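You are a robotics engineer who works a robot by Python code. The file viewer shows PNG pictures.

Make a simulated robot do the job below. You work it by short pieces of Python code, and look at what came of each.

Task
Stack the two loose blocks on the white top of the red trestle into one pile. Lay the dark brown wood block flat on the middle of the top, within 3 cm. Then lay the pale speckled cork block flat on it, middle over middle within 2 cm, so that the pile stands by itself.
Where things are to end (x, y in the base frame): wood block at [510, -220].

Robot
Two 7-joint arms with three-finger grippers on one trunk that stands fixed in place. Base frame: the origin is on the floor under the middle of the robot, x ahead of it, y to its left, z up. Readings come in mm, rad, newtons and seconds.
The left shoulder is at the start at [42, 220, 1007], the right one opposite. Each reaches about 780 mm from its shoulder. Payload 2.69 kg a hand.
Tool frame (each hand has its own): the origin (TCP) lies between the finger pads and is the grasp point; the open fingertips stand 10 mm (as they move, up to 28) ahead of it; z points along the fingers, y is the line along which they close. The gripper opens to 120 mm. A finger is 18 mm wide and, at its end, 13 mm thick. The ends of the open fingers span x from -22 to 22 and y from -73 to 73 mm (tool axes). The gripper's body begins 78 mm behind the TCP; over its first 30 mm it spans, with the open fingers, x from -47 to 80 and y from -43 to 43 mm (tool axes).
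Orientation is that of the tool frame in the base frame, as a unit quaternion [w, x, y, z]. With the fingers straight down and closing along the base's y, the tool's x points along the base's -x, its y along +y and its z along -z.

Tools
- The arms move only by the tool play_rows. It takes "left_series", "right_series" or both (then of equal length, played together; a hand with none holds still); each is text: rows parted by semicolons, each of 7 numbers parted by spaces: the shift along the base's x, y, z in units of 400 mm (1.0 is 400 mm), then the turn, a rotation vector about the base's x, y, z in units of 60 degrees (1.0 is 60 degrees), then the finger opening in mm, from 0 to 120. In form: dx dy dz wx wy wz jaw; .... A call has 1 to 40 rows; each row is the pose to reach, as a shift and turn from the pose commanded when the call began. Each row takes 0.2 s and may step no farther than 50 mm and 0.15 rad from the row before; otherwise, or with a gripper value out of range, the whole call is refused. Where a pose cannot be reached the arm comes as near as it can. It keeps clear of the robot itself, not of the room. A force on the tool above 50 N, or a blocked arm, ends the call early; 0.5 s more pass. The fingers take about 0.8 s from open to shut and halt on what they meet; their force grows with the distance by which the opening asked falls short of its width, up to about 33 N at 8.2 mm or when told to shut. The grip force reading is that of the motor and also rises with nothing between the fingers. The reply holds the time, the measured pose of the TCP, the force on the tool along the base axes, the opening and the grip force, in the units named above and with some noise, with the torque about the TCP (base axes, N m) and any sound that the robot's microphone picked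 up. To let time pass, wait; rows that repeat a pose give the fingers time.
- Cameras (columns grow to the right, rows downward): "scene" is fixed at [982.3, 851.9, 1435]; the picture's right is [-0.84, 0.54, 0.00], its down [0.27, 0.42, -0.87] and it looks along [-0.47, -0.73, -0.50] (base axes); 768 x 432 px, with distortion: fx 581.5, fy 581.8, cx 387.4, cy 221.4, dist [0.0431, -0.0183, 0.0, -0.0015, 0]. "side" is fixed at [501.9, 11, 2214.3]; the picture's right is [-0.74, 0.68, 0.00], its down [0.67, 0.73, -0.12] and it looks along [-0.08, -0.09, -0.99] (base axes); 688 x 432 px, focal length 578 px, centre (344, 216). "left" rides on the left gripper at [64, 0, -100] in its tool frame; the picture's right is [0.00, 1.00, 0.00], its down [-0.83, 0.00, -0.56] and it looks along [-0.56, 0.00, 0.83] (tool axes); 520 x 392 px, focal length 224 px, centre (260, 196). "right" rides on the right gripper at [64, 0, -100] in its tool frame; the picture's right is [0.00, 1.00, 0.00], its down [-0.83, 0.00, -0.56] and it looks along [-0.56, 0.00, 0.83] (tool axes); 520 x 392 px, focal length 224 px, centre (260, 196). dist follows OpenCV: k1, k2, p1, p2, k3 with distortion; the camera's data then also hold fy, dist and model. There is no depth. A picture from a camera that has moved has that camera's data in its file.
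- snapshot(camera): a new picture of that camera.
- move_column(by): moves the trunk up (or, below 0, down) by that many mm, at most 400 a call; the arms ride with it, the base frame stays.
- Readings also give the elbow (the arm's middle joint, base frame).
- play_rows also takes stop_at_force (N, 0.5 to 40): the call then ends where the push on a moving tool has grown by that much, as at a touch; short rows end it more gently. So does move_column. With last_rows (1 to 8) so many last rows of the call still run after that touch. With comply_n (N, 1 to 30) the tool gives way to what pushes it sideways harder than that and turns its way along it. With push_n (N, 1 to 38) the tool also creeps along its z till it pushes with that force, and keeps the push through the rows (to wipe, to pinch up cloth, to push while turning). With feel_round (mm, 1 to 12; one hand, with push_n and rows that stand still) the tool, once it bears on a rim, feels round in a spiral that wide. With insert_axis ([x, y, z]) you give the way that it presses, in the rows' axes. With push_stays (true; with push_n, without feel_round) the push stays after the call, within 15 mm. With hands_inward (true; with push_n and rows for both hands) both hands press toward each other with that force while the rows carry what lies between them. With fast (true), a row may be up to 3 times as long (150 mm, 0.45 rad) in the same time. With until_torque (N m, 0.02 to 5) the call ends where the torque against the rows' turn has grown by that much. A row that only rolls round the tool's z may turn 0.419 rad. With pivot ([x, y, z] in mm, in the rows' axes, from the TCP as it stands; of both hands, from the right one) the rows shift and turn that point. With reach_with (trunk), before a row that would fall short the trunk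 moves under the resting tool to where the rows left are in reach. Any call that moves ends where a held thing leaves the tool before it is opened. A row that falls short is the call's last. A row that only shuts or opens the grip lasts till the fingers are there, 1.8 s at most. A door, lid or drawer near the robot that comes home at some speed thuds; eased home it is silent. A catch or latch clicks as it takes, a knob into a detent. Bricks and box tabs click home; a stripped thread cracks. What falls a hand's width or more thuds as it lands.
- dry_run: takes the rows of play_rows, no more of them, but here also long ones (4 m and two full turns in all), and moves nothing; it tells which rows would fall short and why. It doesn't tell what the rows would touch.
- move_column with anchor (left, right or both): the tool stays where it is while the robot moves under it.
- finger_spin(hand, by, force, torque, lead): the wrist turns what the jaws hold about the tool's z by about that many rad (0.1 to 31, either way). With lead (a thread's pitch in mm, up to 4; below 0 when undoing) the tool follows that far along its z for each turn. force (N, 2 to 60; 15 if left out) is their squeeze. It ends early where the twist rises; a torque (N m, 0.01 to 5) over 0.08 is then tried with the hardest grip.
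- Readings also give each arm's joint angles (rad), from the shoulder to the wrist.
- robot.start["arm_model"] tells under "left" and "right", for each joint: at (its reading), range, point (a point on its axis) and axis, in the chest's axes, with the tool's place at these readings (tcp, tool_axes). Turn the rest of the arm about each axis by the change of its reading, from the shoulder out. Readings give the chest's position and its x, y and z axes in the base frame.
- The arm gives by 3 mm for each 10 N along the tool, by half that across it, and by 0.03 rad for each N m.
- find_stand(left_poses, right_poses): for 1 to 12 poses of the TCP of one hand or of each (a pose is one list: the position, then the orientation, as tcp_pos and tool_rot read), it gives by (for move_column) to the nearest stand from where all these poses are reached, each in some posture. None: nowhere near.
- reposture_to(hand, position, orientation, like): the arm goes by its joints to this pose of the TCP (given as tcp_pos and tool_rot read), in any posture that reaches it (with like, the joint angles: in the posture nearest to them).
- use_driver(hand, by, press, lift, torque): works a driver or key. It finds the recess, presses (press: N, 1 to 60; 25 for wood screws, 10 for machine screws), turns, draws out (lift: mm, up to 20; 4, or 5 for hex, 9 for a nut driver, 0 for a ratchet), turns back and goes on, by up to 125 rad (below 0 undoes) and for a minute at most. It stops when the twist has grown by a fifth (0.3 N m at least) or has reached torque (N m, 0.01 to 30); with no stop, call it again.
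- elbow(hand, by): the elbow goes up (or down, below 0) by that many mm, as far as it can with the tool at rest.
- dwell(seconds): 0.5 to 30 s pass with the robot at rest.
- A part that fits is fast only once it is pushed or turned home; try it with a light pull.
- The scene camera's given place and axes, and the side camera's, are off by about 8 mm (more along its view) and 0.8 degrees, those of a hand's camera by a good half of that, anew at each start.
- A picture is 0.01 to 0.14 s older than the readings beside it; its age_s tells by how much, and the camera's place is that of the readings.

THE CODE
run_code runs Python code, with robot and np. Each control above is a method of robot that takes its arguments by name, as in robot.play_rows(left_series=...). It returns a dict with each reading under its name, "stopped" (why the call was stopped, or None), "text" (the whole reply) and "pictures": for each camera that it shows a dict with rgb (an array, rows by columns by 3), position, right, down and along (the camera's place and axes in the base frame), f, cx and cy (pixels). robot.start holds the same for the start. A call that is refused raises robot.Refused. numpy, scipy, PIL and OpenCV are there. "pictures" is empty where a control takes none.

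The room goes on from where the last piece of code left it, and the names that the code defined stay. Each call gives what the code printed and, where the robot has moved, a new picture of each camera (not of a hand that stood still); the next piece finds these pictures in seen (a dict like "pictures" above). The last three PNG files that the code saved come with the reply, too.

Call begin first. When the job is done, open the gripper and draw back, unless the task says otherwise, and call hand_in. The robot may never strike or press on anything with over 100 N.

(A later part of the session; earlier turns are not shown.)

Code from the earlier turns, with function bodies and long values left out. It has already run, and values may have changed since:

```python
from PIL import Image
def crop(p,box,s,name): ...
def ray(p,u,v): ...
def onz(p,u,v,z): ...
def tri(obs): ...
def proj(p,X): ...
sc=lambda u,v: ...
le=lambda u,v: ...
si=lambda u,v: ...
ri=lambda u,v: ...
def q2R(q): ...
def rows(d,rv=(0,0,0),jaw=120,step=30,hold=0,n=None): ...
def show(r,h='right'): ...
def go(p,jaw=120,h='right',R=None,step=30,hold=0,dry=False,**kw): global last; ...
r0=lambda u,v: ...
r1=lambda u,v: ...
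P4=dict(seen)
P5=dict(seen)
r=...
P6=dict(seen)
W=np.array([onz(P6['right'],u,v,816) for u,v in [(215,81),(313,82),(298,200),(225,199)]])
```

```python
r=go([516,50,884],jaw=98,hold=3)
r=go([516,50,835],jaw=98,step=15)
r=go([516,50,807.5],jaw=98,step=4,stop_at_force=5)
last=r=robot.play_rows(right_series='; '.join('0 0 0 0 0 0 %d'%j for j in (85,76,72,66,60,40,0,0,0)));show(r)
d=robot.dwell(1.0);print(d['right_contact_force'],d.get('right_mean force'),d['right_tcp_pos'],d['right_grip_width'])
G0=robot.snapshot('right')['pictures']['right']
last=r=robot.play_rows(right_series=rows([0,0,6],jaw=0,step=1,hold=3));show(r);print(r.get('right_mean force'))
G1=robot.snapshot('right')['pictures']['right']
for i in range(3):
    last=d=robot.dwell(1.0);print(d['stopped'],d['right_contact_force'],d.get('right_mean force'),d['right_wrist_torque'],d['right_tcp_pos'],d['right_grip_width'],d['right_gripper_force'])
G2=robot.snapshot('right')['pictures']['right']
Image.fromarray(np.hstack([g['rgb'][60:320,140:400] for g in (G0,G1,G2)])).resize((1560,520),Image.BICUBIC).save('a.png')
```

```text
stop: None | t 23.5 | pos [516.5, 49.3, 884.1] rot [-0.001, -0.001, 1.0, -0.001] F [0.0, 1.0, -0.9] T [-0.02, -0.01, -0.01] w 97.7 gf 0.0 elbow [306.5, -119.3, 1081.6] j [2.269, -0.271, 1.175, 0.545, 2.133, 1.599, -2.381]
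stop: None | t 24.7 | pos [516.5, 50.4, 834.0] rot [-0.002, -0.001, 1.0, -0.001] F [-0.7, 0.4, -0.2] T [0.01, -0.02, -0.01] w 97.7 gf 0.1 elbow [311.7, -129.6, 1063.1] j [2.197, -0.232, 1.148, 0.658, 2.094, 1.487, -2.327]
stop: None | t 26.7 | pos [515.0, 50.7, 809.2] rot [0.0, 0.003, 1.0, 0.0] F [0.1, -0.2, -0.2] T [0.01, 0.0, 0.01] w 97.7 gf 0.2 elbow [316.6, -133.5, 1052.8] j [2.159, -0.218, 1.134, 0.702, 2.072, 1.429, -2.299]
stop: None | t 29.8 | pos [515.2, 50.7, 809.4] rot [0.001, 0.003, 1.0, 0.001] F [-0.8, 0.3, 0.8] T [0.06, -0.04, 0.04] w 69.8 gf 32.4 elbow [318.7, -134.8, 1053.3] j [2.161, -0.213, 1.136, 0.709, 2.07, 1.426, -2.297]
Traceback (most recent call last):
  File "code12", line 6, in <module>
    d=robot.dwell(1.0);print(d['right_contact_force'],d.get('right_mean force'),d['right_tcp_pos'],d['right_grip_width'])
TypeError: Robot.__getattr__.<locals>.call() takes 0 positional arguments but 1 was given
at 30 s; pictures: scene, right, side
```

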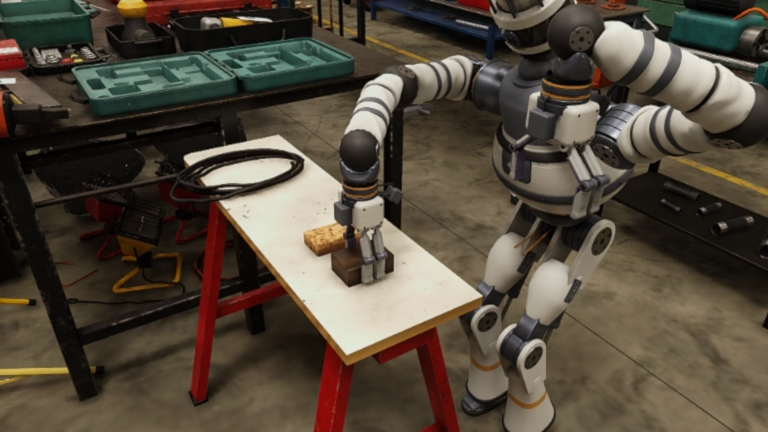

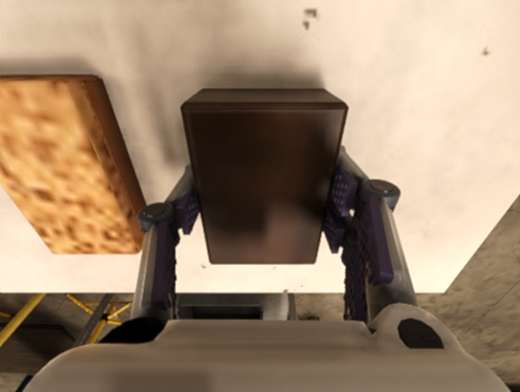

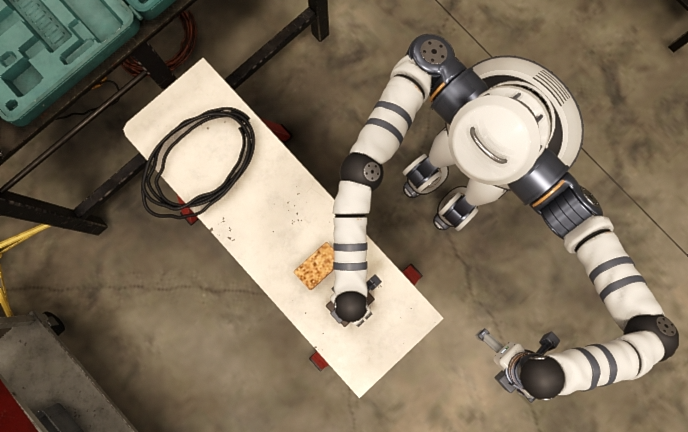

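```python
def snap(c='right'): return robot.snapshot(camera=c)['pictures'][c]
def dw(s=1.0):
    global last
    last=d=robot.dwell(seconds=s);print('dwell',d['stopped'],d['right_contact_force'],d.get('right_mean force'),d['right_wrist_torque'],d['right_tcp_pos'],d['right_grip_width'],d['right_gripper_force']);return d
dw()
G0=snap()
last=r=robot.play_rows(right_series=rows([0,0,6],jaw=0,step=1,hold=3));show(r);print(r.get('right_mean force'))
G1=snap()
for i in range(3): dw()
G2=snap()
Image.fromarray(np.hstack([g['rgb'][60:320,140:400] for g in (G0,G1,G2)])).resize((1560,520),Image.BICUBIC).save('a.png')
```

```text
dwell None [-0.3, -0.4, 1.0] [-0.13, -0.4, 0.13] [0.06, 0.01, 0.03] [515.2, 50.8, 809.4] 69.8 32.3
stop: None | t 32.7 | pos [514.9, 49.3, 815.3] rot [0.001, 0.003, 1.0, 0.0] F [-0.5, 0.8, -1.5] T [0.01, -0.01, -0.03] w 69.8 gf 32.1 elbow [317.6, -134.9, 1057.6] j [2.171, -0.211, 1.141, 0.712, 2.073, 1.435, -2.295]
[-0.06, -0.43, -1.77]
dwell None [-0.9, 0.7, -2.5] [-0.02, 0.23, -1.48] [0.01, 0.02, -0.01] [514.9, 49.4, 815.2] 69.8 31.8
dwell None [0.0, 1.0, -2.2] [-0.07, 0.02, -1.6] [-0.01, 0.05, 0.03] [514.9, 49.3, 815.2] 69.8 32.0
dwell None [0.5, 0.5, -0.8] [0.3, 0.17, -1.72] [-0.04, -0.05, 0.02] [514.9, 49.3, 815.2] 69.8 31.6
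at 36 s; pictures: scene, right, side, a.png
```

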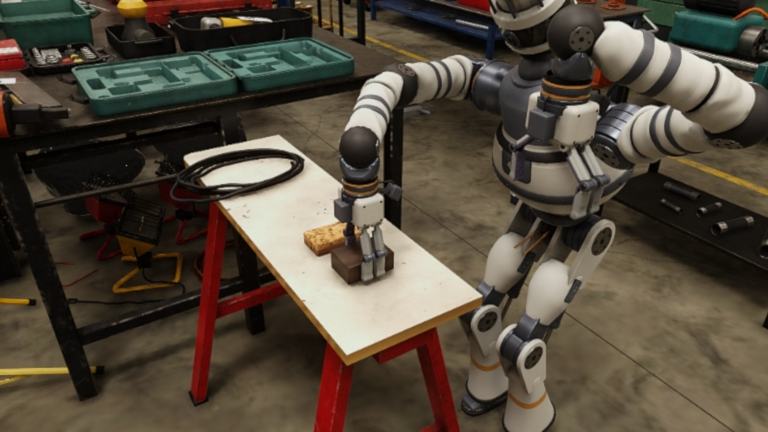

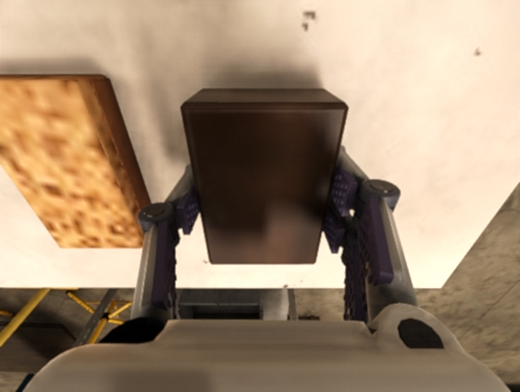

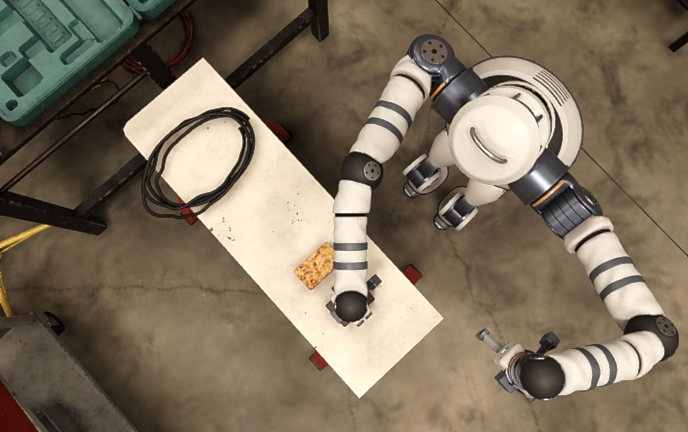

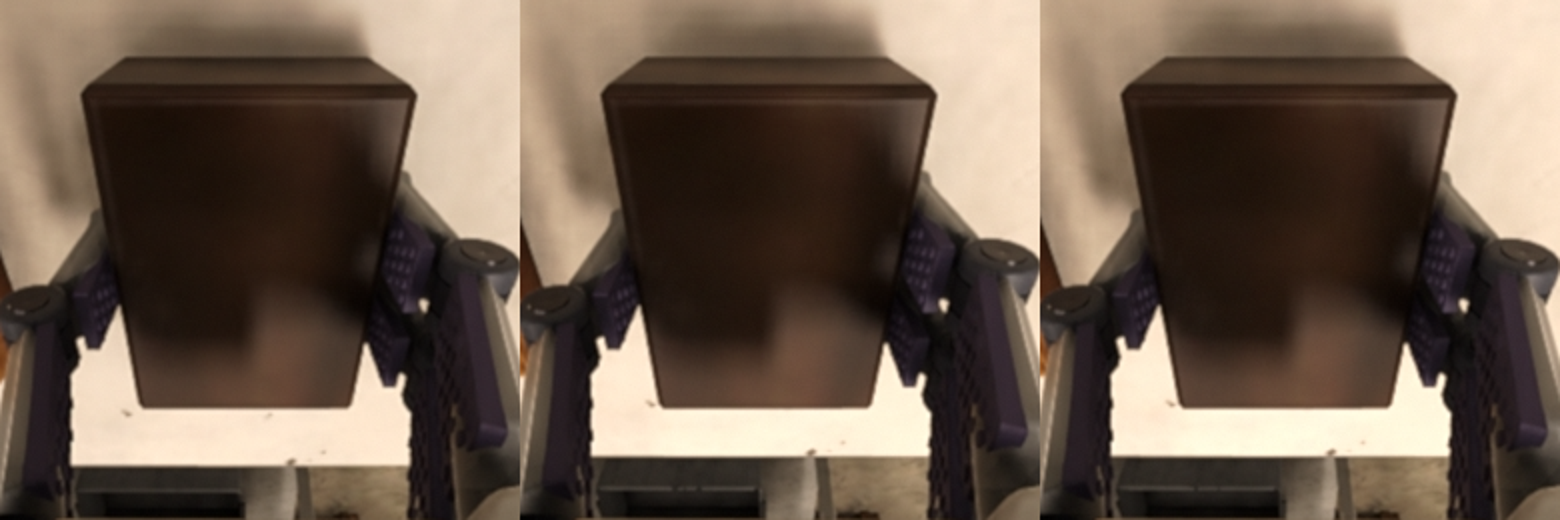

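```python
r=go([515,50,849],jaw=0,step=3,hold=3)
dw(1.5)
G3=snap()
Image.fromarray(np.hstack([g['rgb'][60:320,140:400] for g in (G2,G3)])).resize((1040,520),Image.BICUBIC).save('a.png')
```

```text
stop: None | t 38.8 | pos [515.2, 50.7, 847.8] rot [0.001, 0.003, 1.0, 0.0] F [-0.5, -1.3, -2.2] T [0.0, -0.02, -0.01] w 69.8 gf 31.6 elbow [311.9, -128.2, 1072.4] j [2.22, -0.227, 1.173, 0.66, 2.091, 1.508, -2.32]
dwell None [0.6, 0.0, -1.6] [0.0, -0.09, -1.71] [0.01, 0.0, 0.0] [515.3, 50.6, 847.9] 69.8 31.8
at 40 s; pictures: scene, right, side, a.png
```

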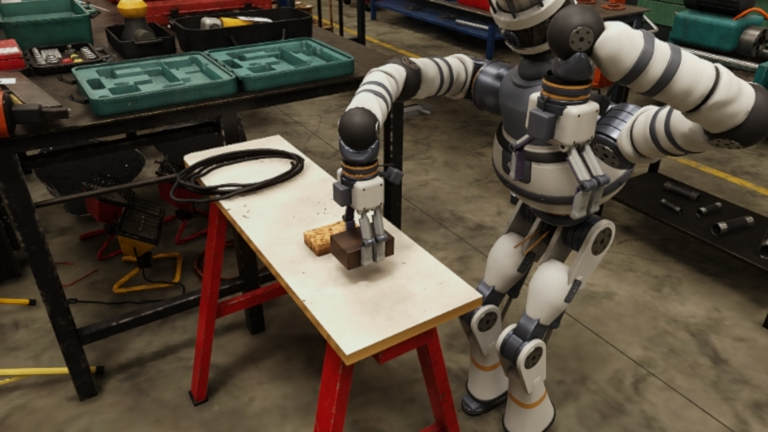

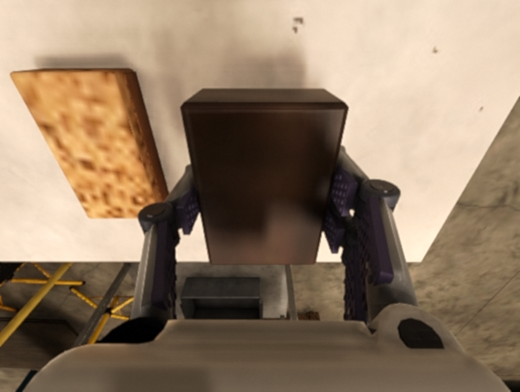

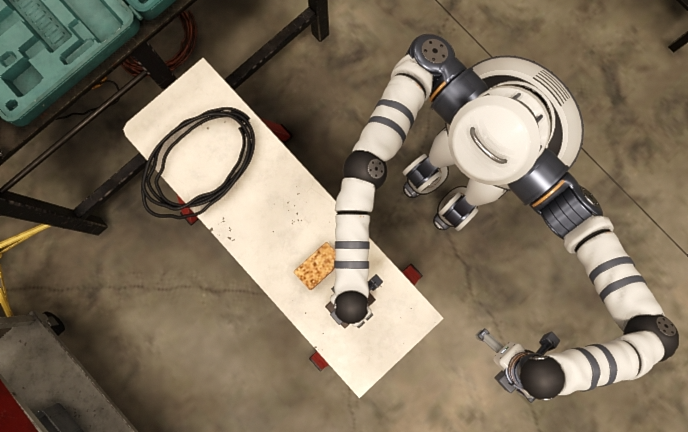

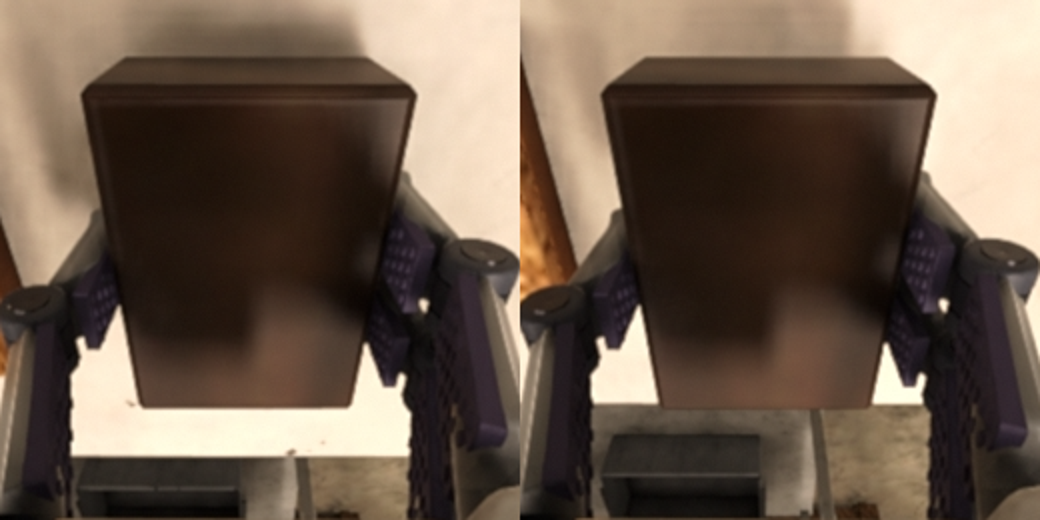

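```python
r=go([510,-220,851],jaw=0,step=10,hold=1)
if not r['stopped']:
    r=go([510,-220,818],jaw=0,step=4,hold=2)
    dw()
```

```text
stop: None | t 46.6 | pos [509.2, -218.9, 850.6] rot [0.0, -0.001, 1.0, -0.001] F [-0.2, -0.4, -1.3] T [0.03, -0.04, -0.03] w 69.8 gf 32.2 elbow [281.6, -363.5, 1104.7] j [2.388, 0.585, 1.063, 1.361, 1.977, 1.408, -2.494]
stop: None | t 48.9 | pos [509.9, -220.6, 818.9] rot [0.0, -0.001, 1.0, -0.001] F [0.6, -0.3, -1.8] T [0.01, 0.01, -0.01] w 69.8 gf 32.1 elbow [285.8, -359.2, 1093.8] j [2.339, 0.583, 1.026, 1.374, 1.957, 1.333, -2.491]
dwell None [0.4, 0.6, -2.4] [-0.2, -0.2, -1.88] [0.01, 0.0, -0.01] [510.0, -220.7, 819.1] 69.8 31.7
at 50 s; pictures: scene, right, side
```

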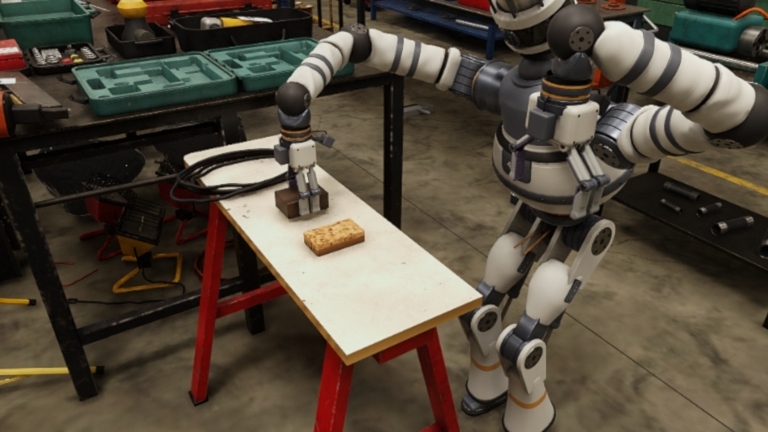

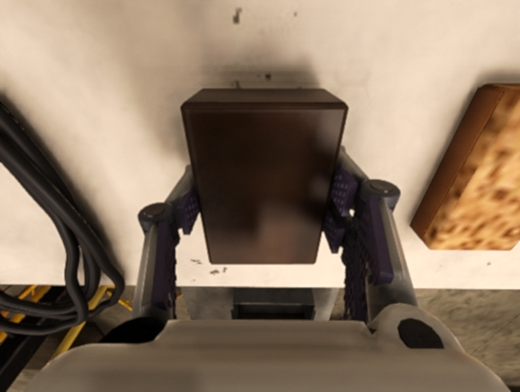

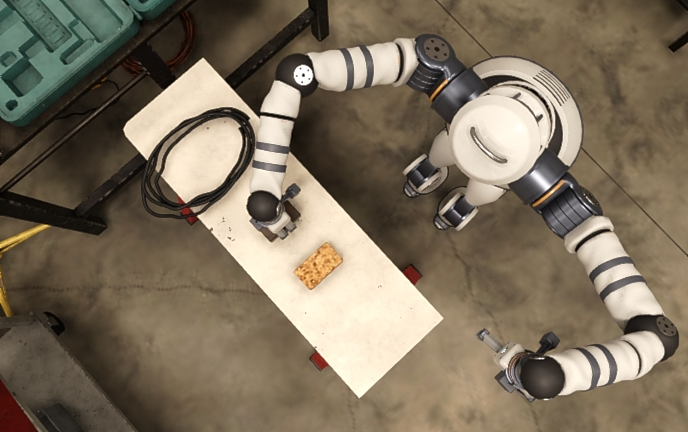

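```python
r=go([510,-220,805],jaw=0,step=1.5,stop_at_force=3)
d=dw()
if r['stopped'] and r['right_tcp_pos'][2]<812:
    last=r=robot.play_rows(right_series='; '.join('0 0 0 0 0 0 %d'%j for j in (66,72,80,92,96,96,96)));show(r)
    GW=snap()
    r=go([510,-220,880],jaw=96,step=12,hold=1)
```

```text
stop: stopped in row 10 (right hand): the force on the tool changed by as much as was asked; the commanded pose now lies on the row's line, as far along as the tool got | t 52.3 | pos [510.9, -221.0, 810.2] rot [0.0, -0.003, 1.0, 0.001] F [0.7, 0.0, -1.8] T [0.01, 0.0, 0.0] w 69.8 gf 31.7 elbow [286.7, -360.6, 1090.3] j [2.321, 0.585, 1.023, 1.375, 1.95, 1.314, -2.489]
dwell None [0.0, 0.7, -1.5] [0.04, -0.2, -1.83] [0.01, 0.0, -0.03] [511.0, -221.0, 810.3] 69.8 31.4
stop: None | t 55.3 | pos [511.1, -220.9, 810.1] rot [0.0, -0.003, 1.0, 0.001] F [0.1, -0.8, 0.6] T [-0.02, 0.01, -0.03] w 96.3 gf 0.0 elbow [286.7, -360.6, 1090.3] j [2.321, 0.585, 1.023, 1.374, 1.95, 1.312, -2.491]
stop: None | t 56.9 | pos [508.8, -219.2, 878.3] rot [0.001, 0.002, 1.0, 0.002] F [-0.6, 0.0, -0.6] T [-0.01, 0.04, 0.01] w 96.3 gf 0.1 elbow [275.4, -358.0, 1114.7] j [2.433, 0.579, 1.072, 1.337, 2.012, 1.459, -2.505]
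at 57 s; pictures: scene, right, side
```

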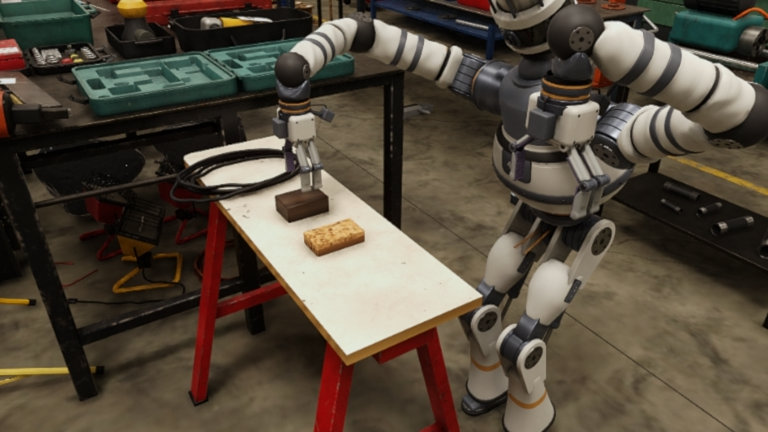

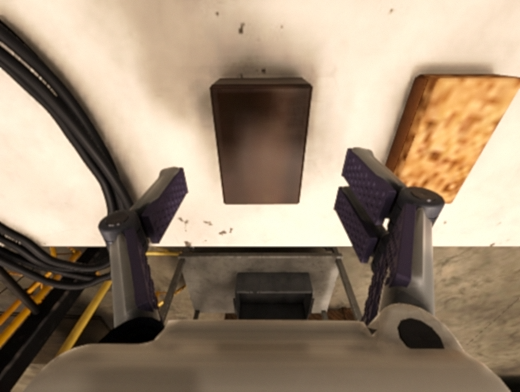

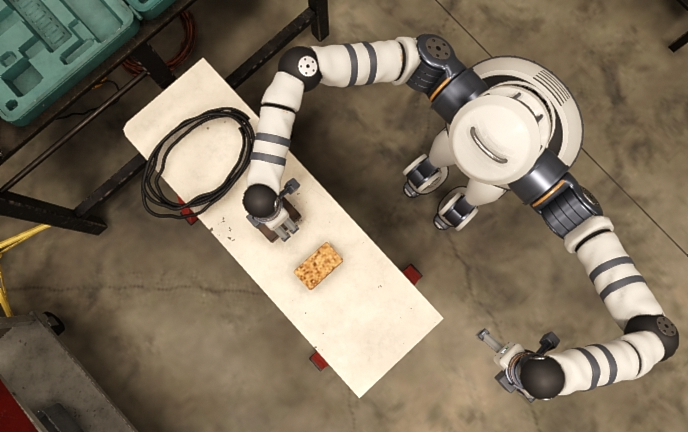

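```python
P7=dict(seen)
W=np.array([onz(P7['right'],u,v,816) for u,v in [(210,85),(312,85),(299,204),(224,204)]]);print(W.round(1),W.mean(0))
r=go([514,-68,878],jaw=92)
r=go([514,-68,840],jaw=92,step=12,hold=1)
```

```text
[[ 466.7 -249.9  816. ]
 [ 466.6 -182.6  816. ]
 [ 563.8 -181.4  816. ]
 [ 563.7 -249.2  816. ]] [ 515.20218231 -215.76862507  816.        ]
stop: None | t 58.5 | pos [513.2, -67.6, 877.2] rot [0.0, 0.003, 1.0, 0.0] F [-0.4, -0.2, -0.1] T [0.04, -0.03, 0.02] w 92.4 gf 0.1 elbow [311.7, -248.6, 1113.9] j [2.358, 0.183, 1.157, 1.119, 2.075, 1.468, -2.313]
stop: None | t 59.9 | pos [516.1, -69.6, 841.5] rot [0.0, -0.001, 1.0, 0.0] F [0.4, -0.4, -0.4] T [0.01, 0.02, -0.02] w 92.4 gf 0.0 elbow [317.8, -253.5, 1097.2] j [2.3, 0.197, 1.134, 1.161, 2.033, 1.395, -2.3]
at 60 s; pictures: scene, right, side
```

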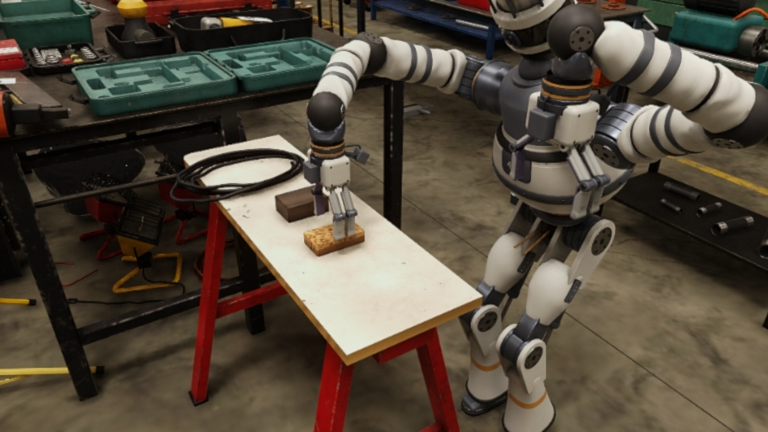

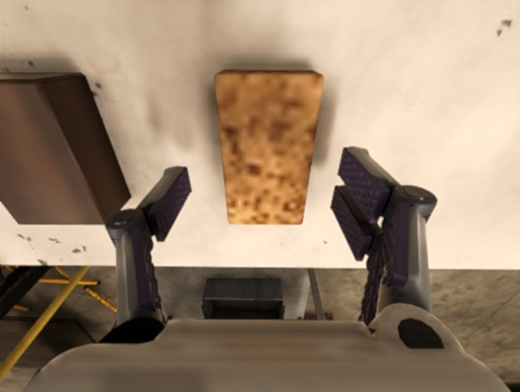

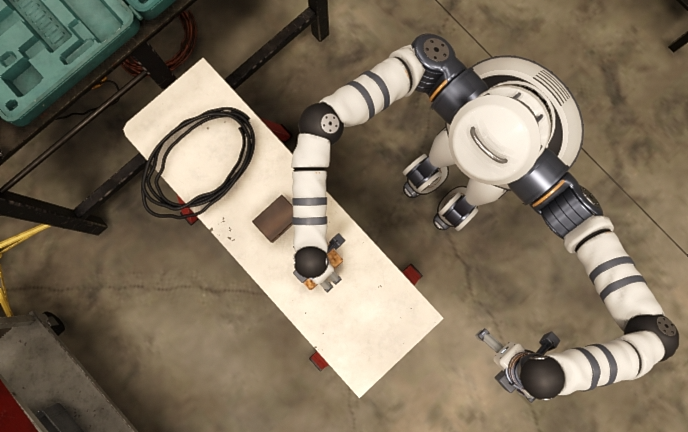

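```python
P8=dict(seen)
C=np.array([onz(P8['right'],u,v,802) for u,v in [(214.5,73),(324,75),(302,224.5),(228,224)]]);print(C.round(1),C.mean(0))
c=C.mean(0)[:2]-[3,5]
r=go([c[0],c[1],820],jaw=88,step=5)
r=go([c[0],c[1],807.5],jaw=88,step=3,stop_at_force=4)
if not r['stopped']:
    last=r=robot.play_rows(right_series='; '.join('0 0 0 0 0 0 %d'%j for j in (78,70,64,58,50,45,45,45)));show(r)
    dw()
    K0=snap()
    last=r=robot.play_rows(right_series=rows([0,0,7],jaw=45,step=1.5,hold=2));show(r)
    dw(2)
    K1=snap()
    Image.fromarray(np.hstack([g['rgb'][60:320,140:400] for g in (K0,K1)])).resize((1040,520),Image.BICUBIC).save('a.png')
```

```text
[[462.5 -93.6 802. ]
 [462.9 -33.4 802. ]
 [571.3 -33.3 802. ]
 [571.4 -93.9 802. ]] [517.02531892 -63.54760628 802.        ]
stop: None | t 61.3 | pos [512.6, -67.1, 819.0] rot [-0.001, -0.002, 1.0, 0.001] F [0.4, 0.4, -0.8] T [0.01, -0.02, 0.0] w 88.1 gf 0.1 elbow [320.3, -251.9, 1090.0] j [2.26, 0.19, 1.103, 1.176, 2.023, 1.339, -2.288]
stop: None | t 62.5 | pos [514.9, -70.2, 809.2] rot [0.0, -0.003, 1.0, 0.001] F [-1.0, 1.0, 0.3] T [-0.02, -0.02, 0.02] w 88.1 gf 0.0 elbow [321.8, -249.7, 1085.0] j [2.239, 0.192, 1.096, 1.176, 2.011, 1.319, -2.288]
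stop: None | t 65.5 | pos [514.8, -70.4, 809.3] rot [0.0, 0.0, 1.0, 0.0] F [-0.1, 0.0, -0.4] T [0.02, -0.01, -0.03] w 62.1 gf 31.4 elbow [321.8, -249.7, 1085.0] j [2.239, 0.194, 1.096, 1.176, 2.011, 1.319, -2.285]
dwell None [-0.4, -0.3, -0.8] [0.1, 0.14, 0.23] [-0.05, 0.02, -0.01] [514.8, -70.4, 809.3] 62.1 31.6
stop: None | t 68.0 | pos [513.3, -69.2, 814.3] rot [0.0, 0.0, 1.0, 0.0] F [-0.2, -1.0, -0.3] T [0.01, 0.01, 0.0] w 62.1 gf 30.9 elbow [320.4, -251.3, 1088.6] j [2.251, 0.195, 1.101, 1.176, 2.016, 1.332, -2.285]
dwell None [0.2, 0.3, -1.1] [-0.09, 0.03, -0.52] [0.01, 0.02, 0.0] [513.3, -69.2, 814.3] 62.1 30.9
at 70 s; pictures: scene, right, side, a.png
```

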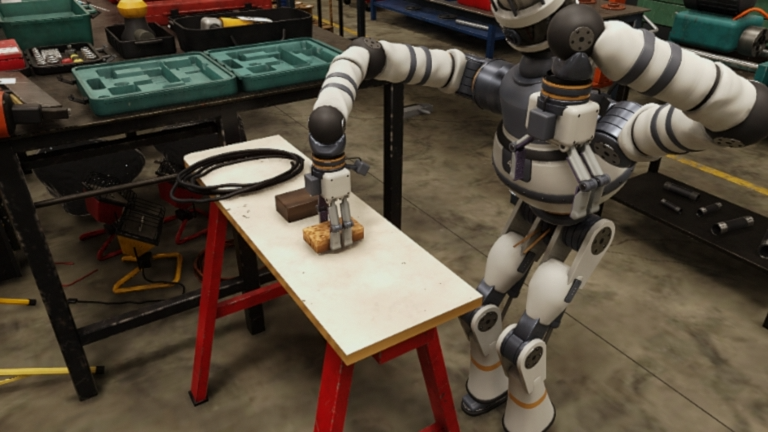

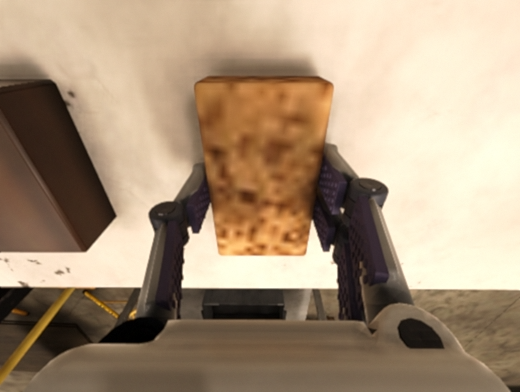

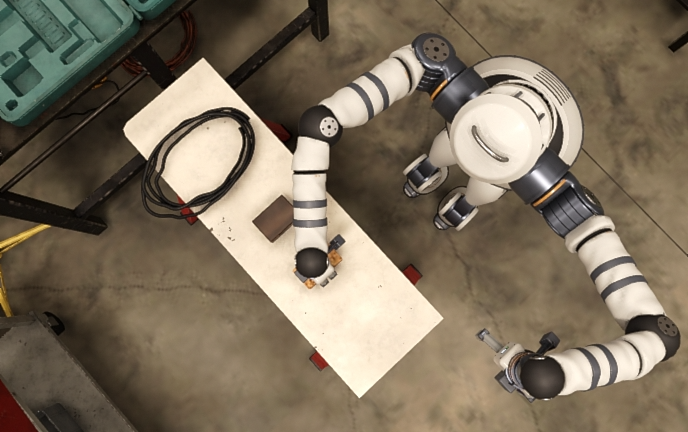

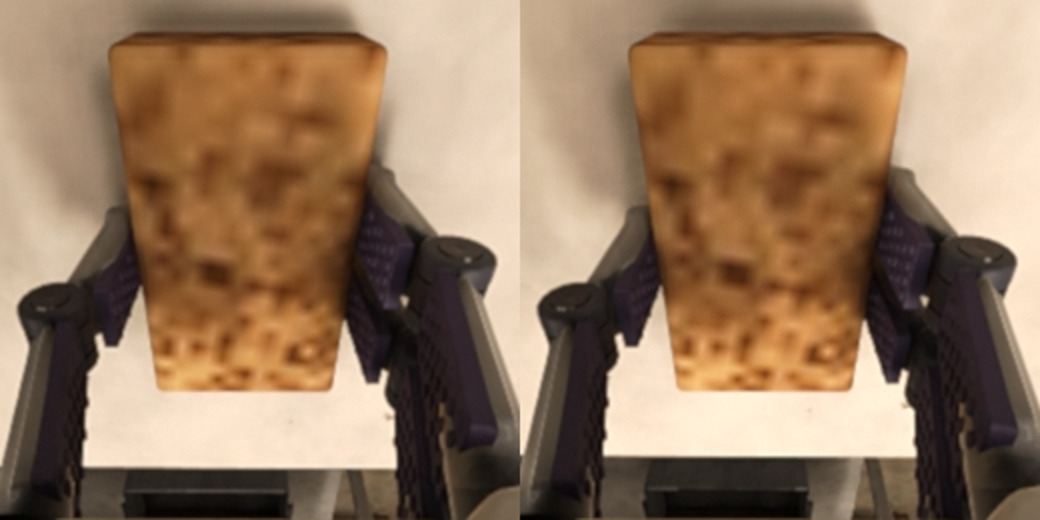

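```python
r=go([513,-70,863],jaw=45,step=4,hold=2)
if not r['stopped'] and r['right_grip_width']>58:
    dw(1)
    r=go([512.5,-221,862],jaw=45,step=9,hold=2)
    crop(snap('scene'),(255,150,365,240),8,'a.png')
```

```text
stop: None | t 73.1 | pos [514.7, -69.4, 864.5] rot [0.0, 0.0, 1.0, 0.0] F [-0.1, 0.0, -0.4] T [-0.02, 0.01, 0.01] w 62.1 gf 31.6 elbow [316.9, -250.0, 1109.5] j [2.323, 0.194, 1.147, 1.138, 2.058, 1.433, -2.311]
dwell None [-0.4, -0.6, -0.5] [0.13, -0.09, -0.38] [-0.01, -0.03, 0.02] [514.6, -69.5, 864.3] 62.1 31.7
stop: None | t 78.0 | pos [512.0, -221.6, 861.6] rot [0.0, 0.0, 1.0, 0.0] F [0.3, -0.4, -0.4] T [0.02, -0.02, 0.02] w 62.1 gf 31.5 elbow [278.7, -359.8, 1106.0] j [2.37, 0.581, 1.093, 1.325, 1.972, 1.442, -2.51]
at 78 s; pictures: scene, right, side, a.png
```

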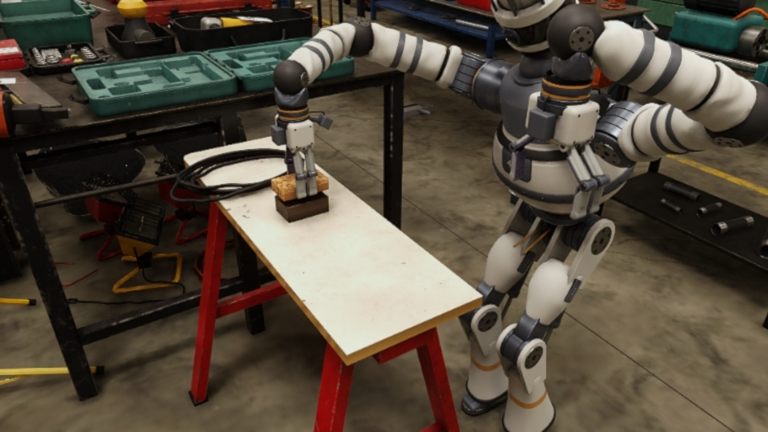

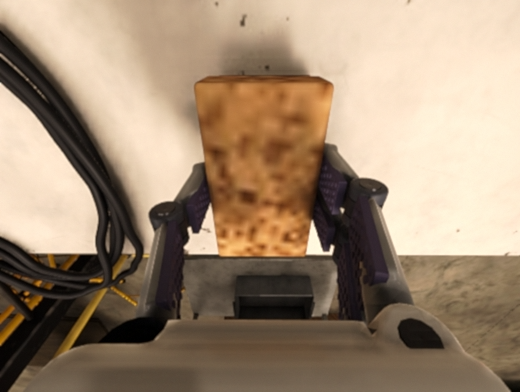

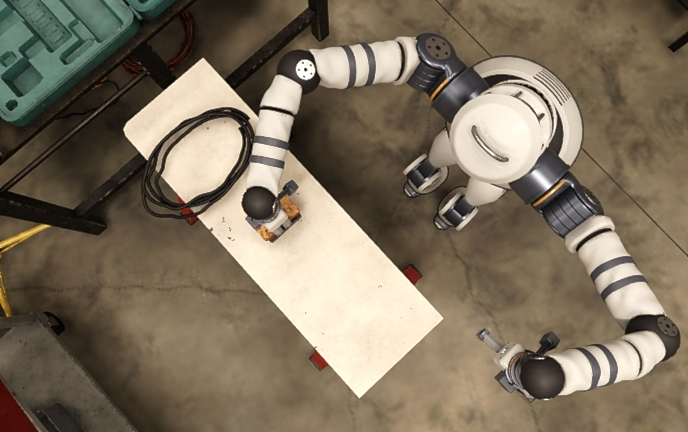

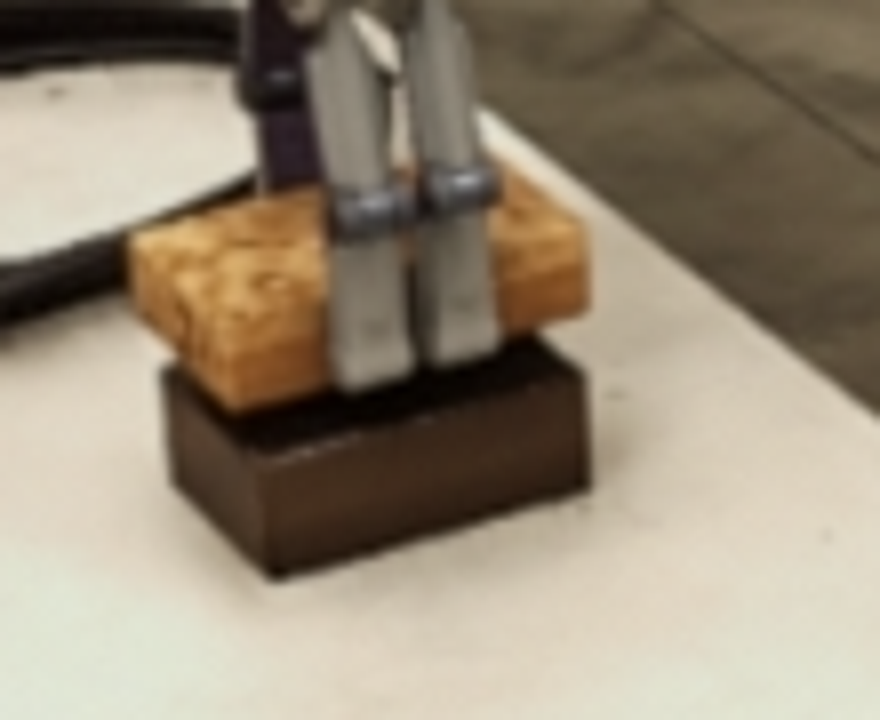

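```python
r=go([511,-221,840],jaw=45,step=1.5,stop_at_force=2.5)
d=dw()
if r['stopped'] and r['right_tcp_pos'][2]<852:
    last=r=robot.play_rows(right_series='; '.join('0 0 0 0 0 0 %d'%j for j in (58,64,72,82,92,92,92)));show(r)
    r=go([511,-221,930],jaw=92,step=10,hold=1)
    crop(snap('scene'),(255,150,365,240),8,'a.png')
```

```text
stop: stopped in row 11 (right hand): the force on the tool changed by as much as was asked; the commanded pose now lies on the row's line, as far along as the tool got | t 80.8 | pos [512.5, -221.9, 849.0] rot [0.001, 0.0, 1.0, 0.0] F [-0.7, 0.7, -0.5] T [-0.03, -0.08, 0.02] w 62.1 gf 31.3 elbow [283.4, -361.7, 1100.7] j [2.372, 0.583, 1.07, 1.342, 1.97, 1.41, -2.503]
dwell None [-0.8, -1.0, 0.0] [0.26, 0.15, 0.23] [0.0, -0.04, -0.02] [510.7, -221.2, 849.4] 62.1 31.6
stop: None | t 83.5 | pos [510.7, -221.1, 849.5] rot [0.001, 0.0, 1.0, 0.0] F [0.8, 0.3, -0.3] T [0.01, 0.01, 0.02] w 92.3 gf 0.1 elbow [283.4, -361.7, 1100.7] j [2.372, 0.585, 1.07, 1.347, 1.97, 1.408, -2.499]
stop: None | t 85.7 | pos [512.7, -220.9, 930.5] rot [0.001, 0.0, 1.0, 0.0] F [0.0, 0.1, 0.1] T [0.01, -0.01, -0.02] w 92.3 gf 0.1 elbow [274.5, -345.1, 1131.5] j [2.484, 0.541, 1.127, 1.223, 2.042, 1.59, -2.557]
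at 86 s; pictures: scene, right, side, a.png
```

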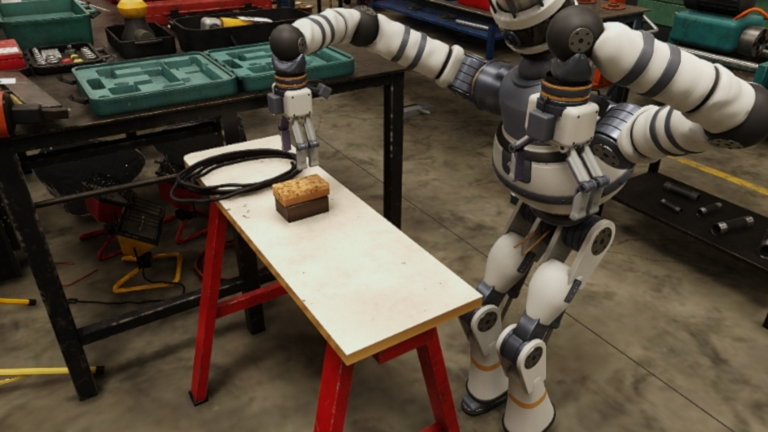

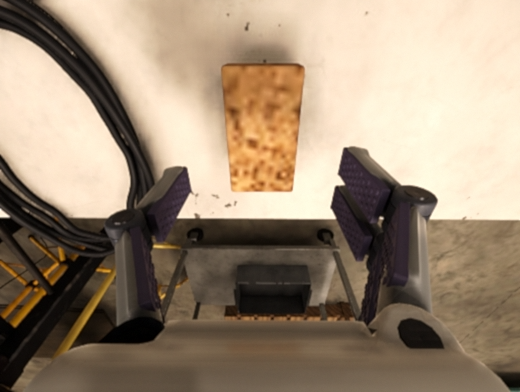

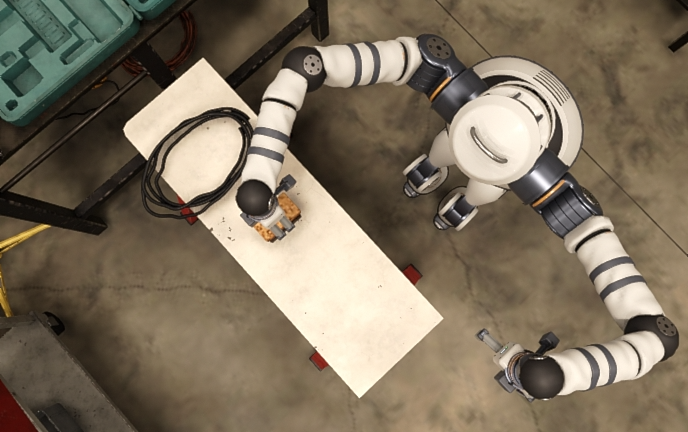

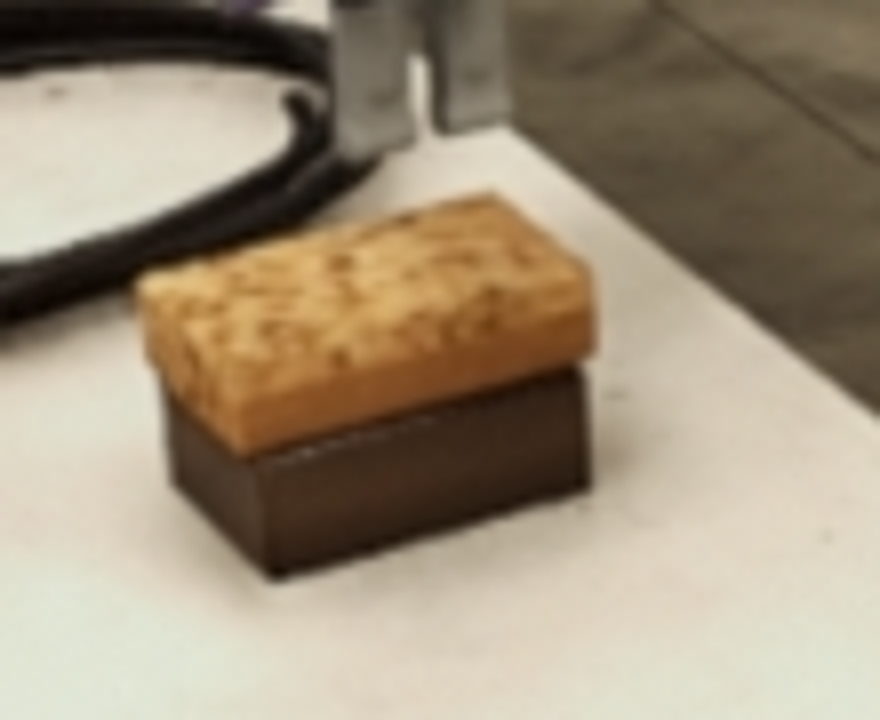

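```python
P9=dict(seen)
C=np.array([onz(P9['right'],u,v,842) for u,v in [(221,65),(305,65),(293,191.5),(231,191.5)]]);print('cork',C.mean(0),'wood',W.mean(0))
r=go([500,-221,990],jaw=120)
r=go([390,-260,1010],jaw=120)
dw(3)
s=snap('side');crop(s,(225,165,335,275),7,'a.png')
crop(snap('scene'),(255,150,365,240),8,'b.png')
print(proj(s,[510,-220,842]))
```

```text
cork [ 514.23267646 -217.48844096  842.        ] wood [ 515.20218231 -215.76862507  816.        ]
stop: None | t 87.0 | pos [498.2, -221.0, 988.9] rot [0.002, 0.0, 1.0, 0.001] F [0.0, 0.8, -0.1] T [0.02, -0.02, 0.0] w 120.0 gf 0.1 elbow [262.8, -344.1, 1156.3] j [2.578, 0.524, 1.164, 1.171, 2.086, 1.717, -2.567]
stop: None | t 88.3 | pos [391.9, -258.4, 1008.9] rot [-0.001, -0.001, 1.0, -0.002] F [0.6, 0.9, 0.7] T [0.01, -0.01, 0.02] w 120.0 gf 0.0 elbow [192.9, -421.9, 1158.6] j [2.796, 0.857, 1.176, 1.688, 2.124, 1.784, -2.365]
dwell None [0.0, -0.2, -0.7] [-0.02, -0.06, -0.13] [-0.03, -0.02, -0.03] [391.8, -258.4, 1008.9] 120.0 0.2
(np.float64(276.07815851949596), np.float64(218.9186923836698))
at 91 s; pictures: scene, right, side, a.png, b.png
```

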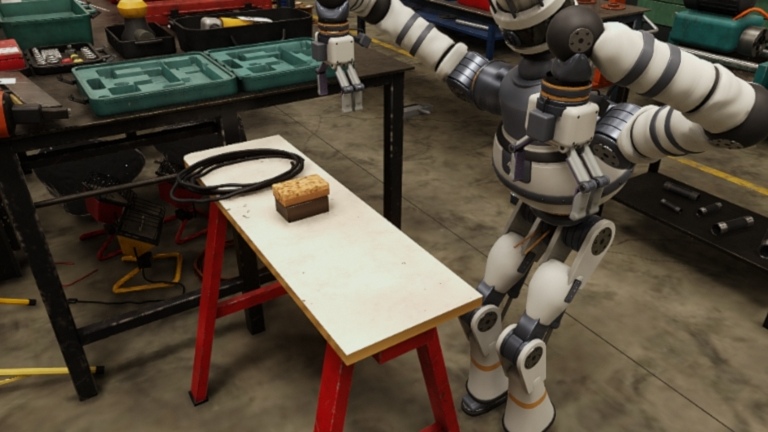

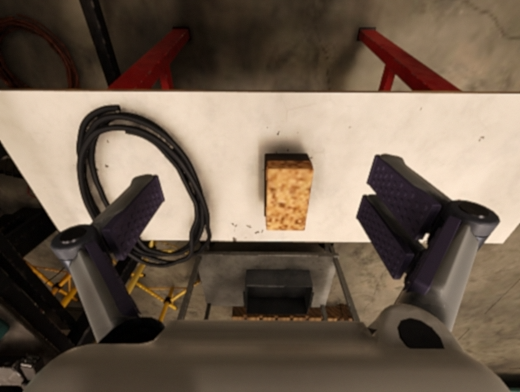

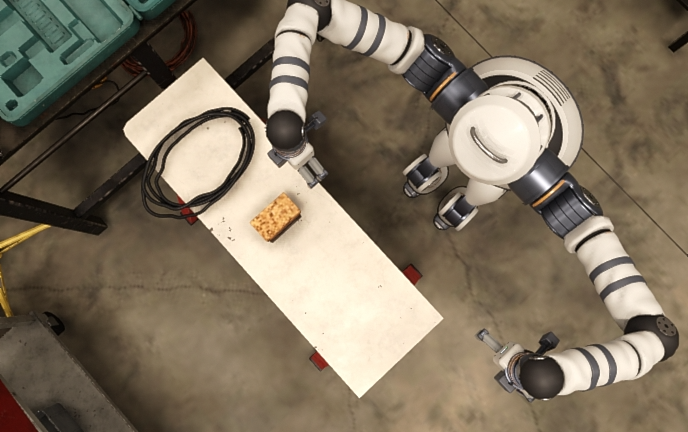

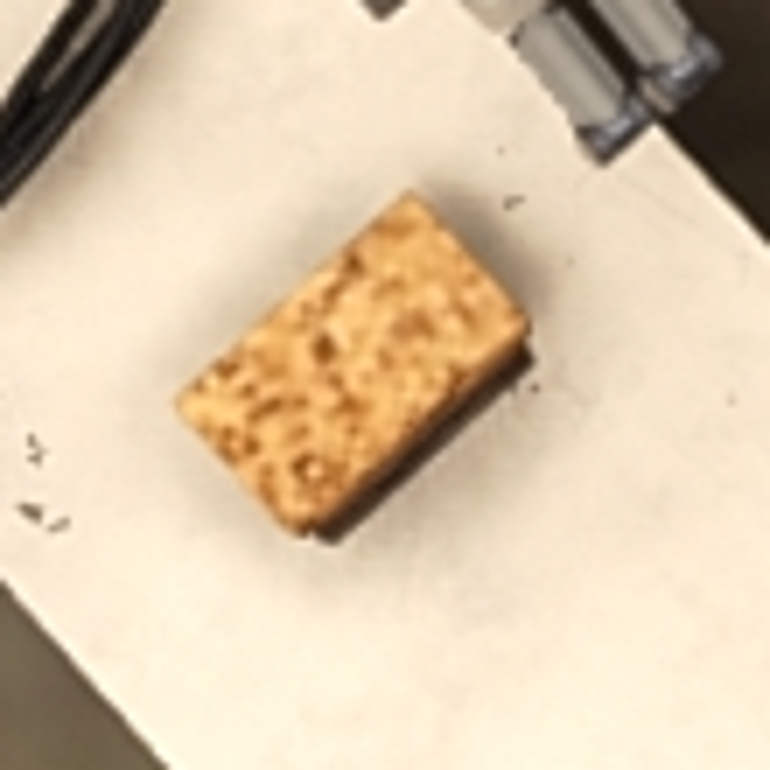

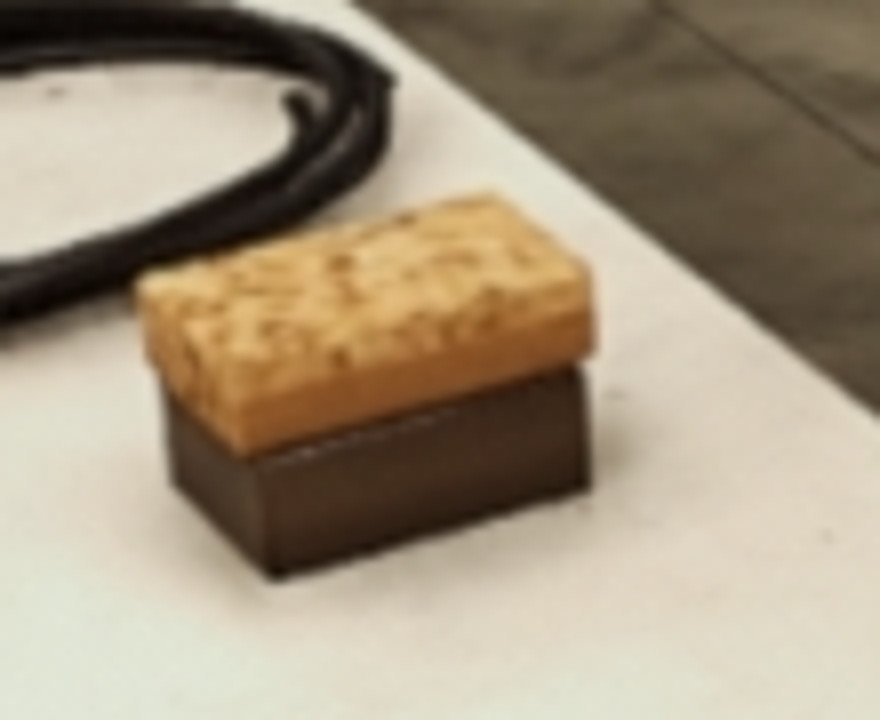

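Request:
hand_in()

```text
Handed in.
```

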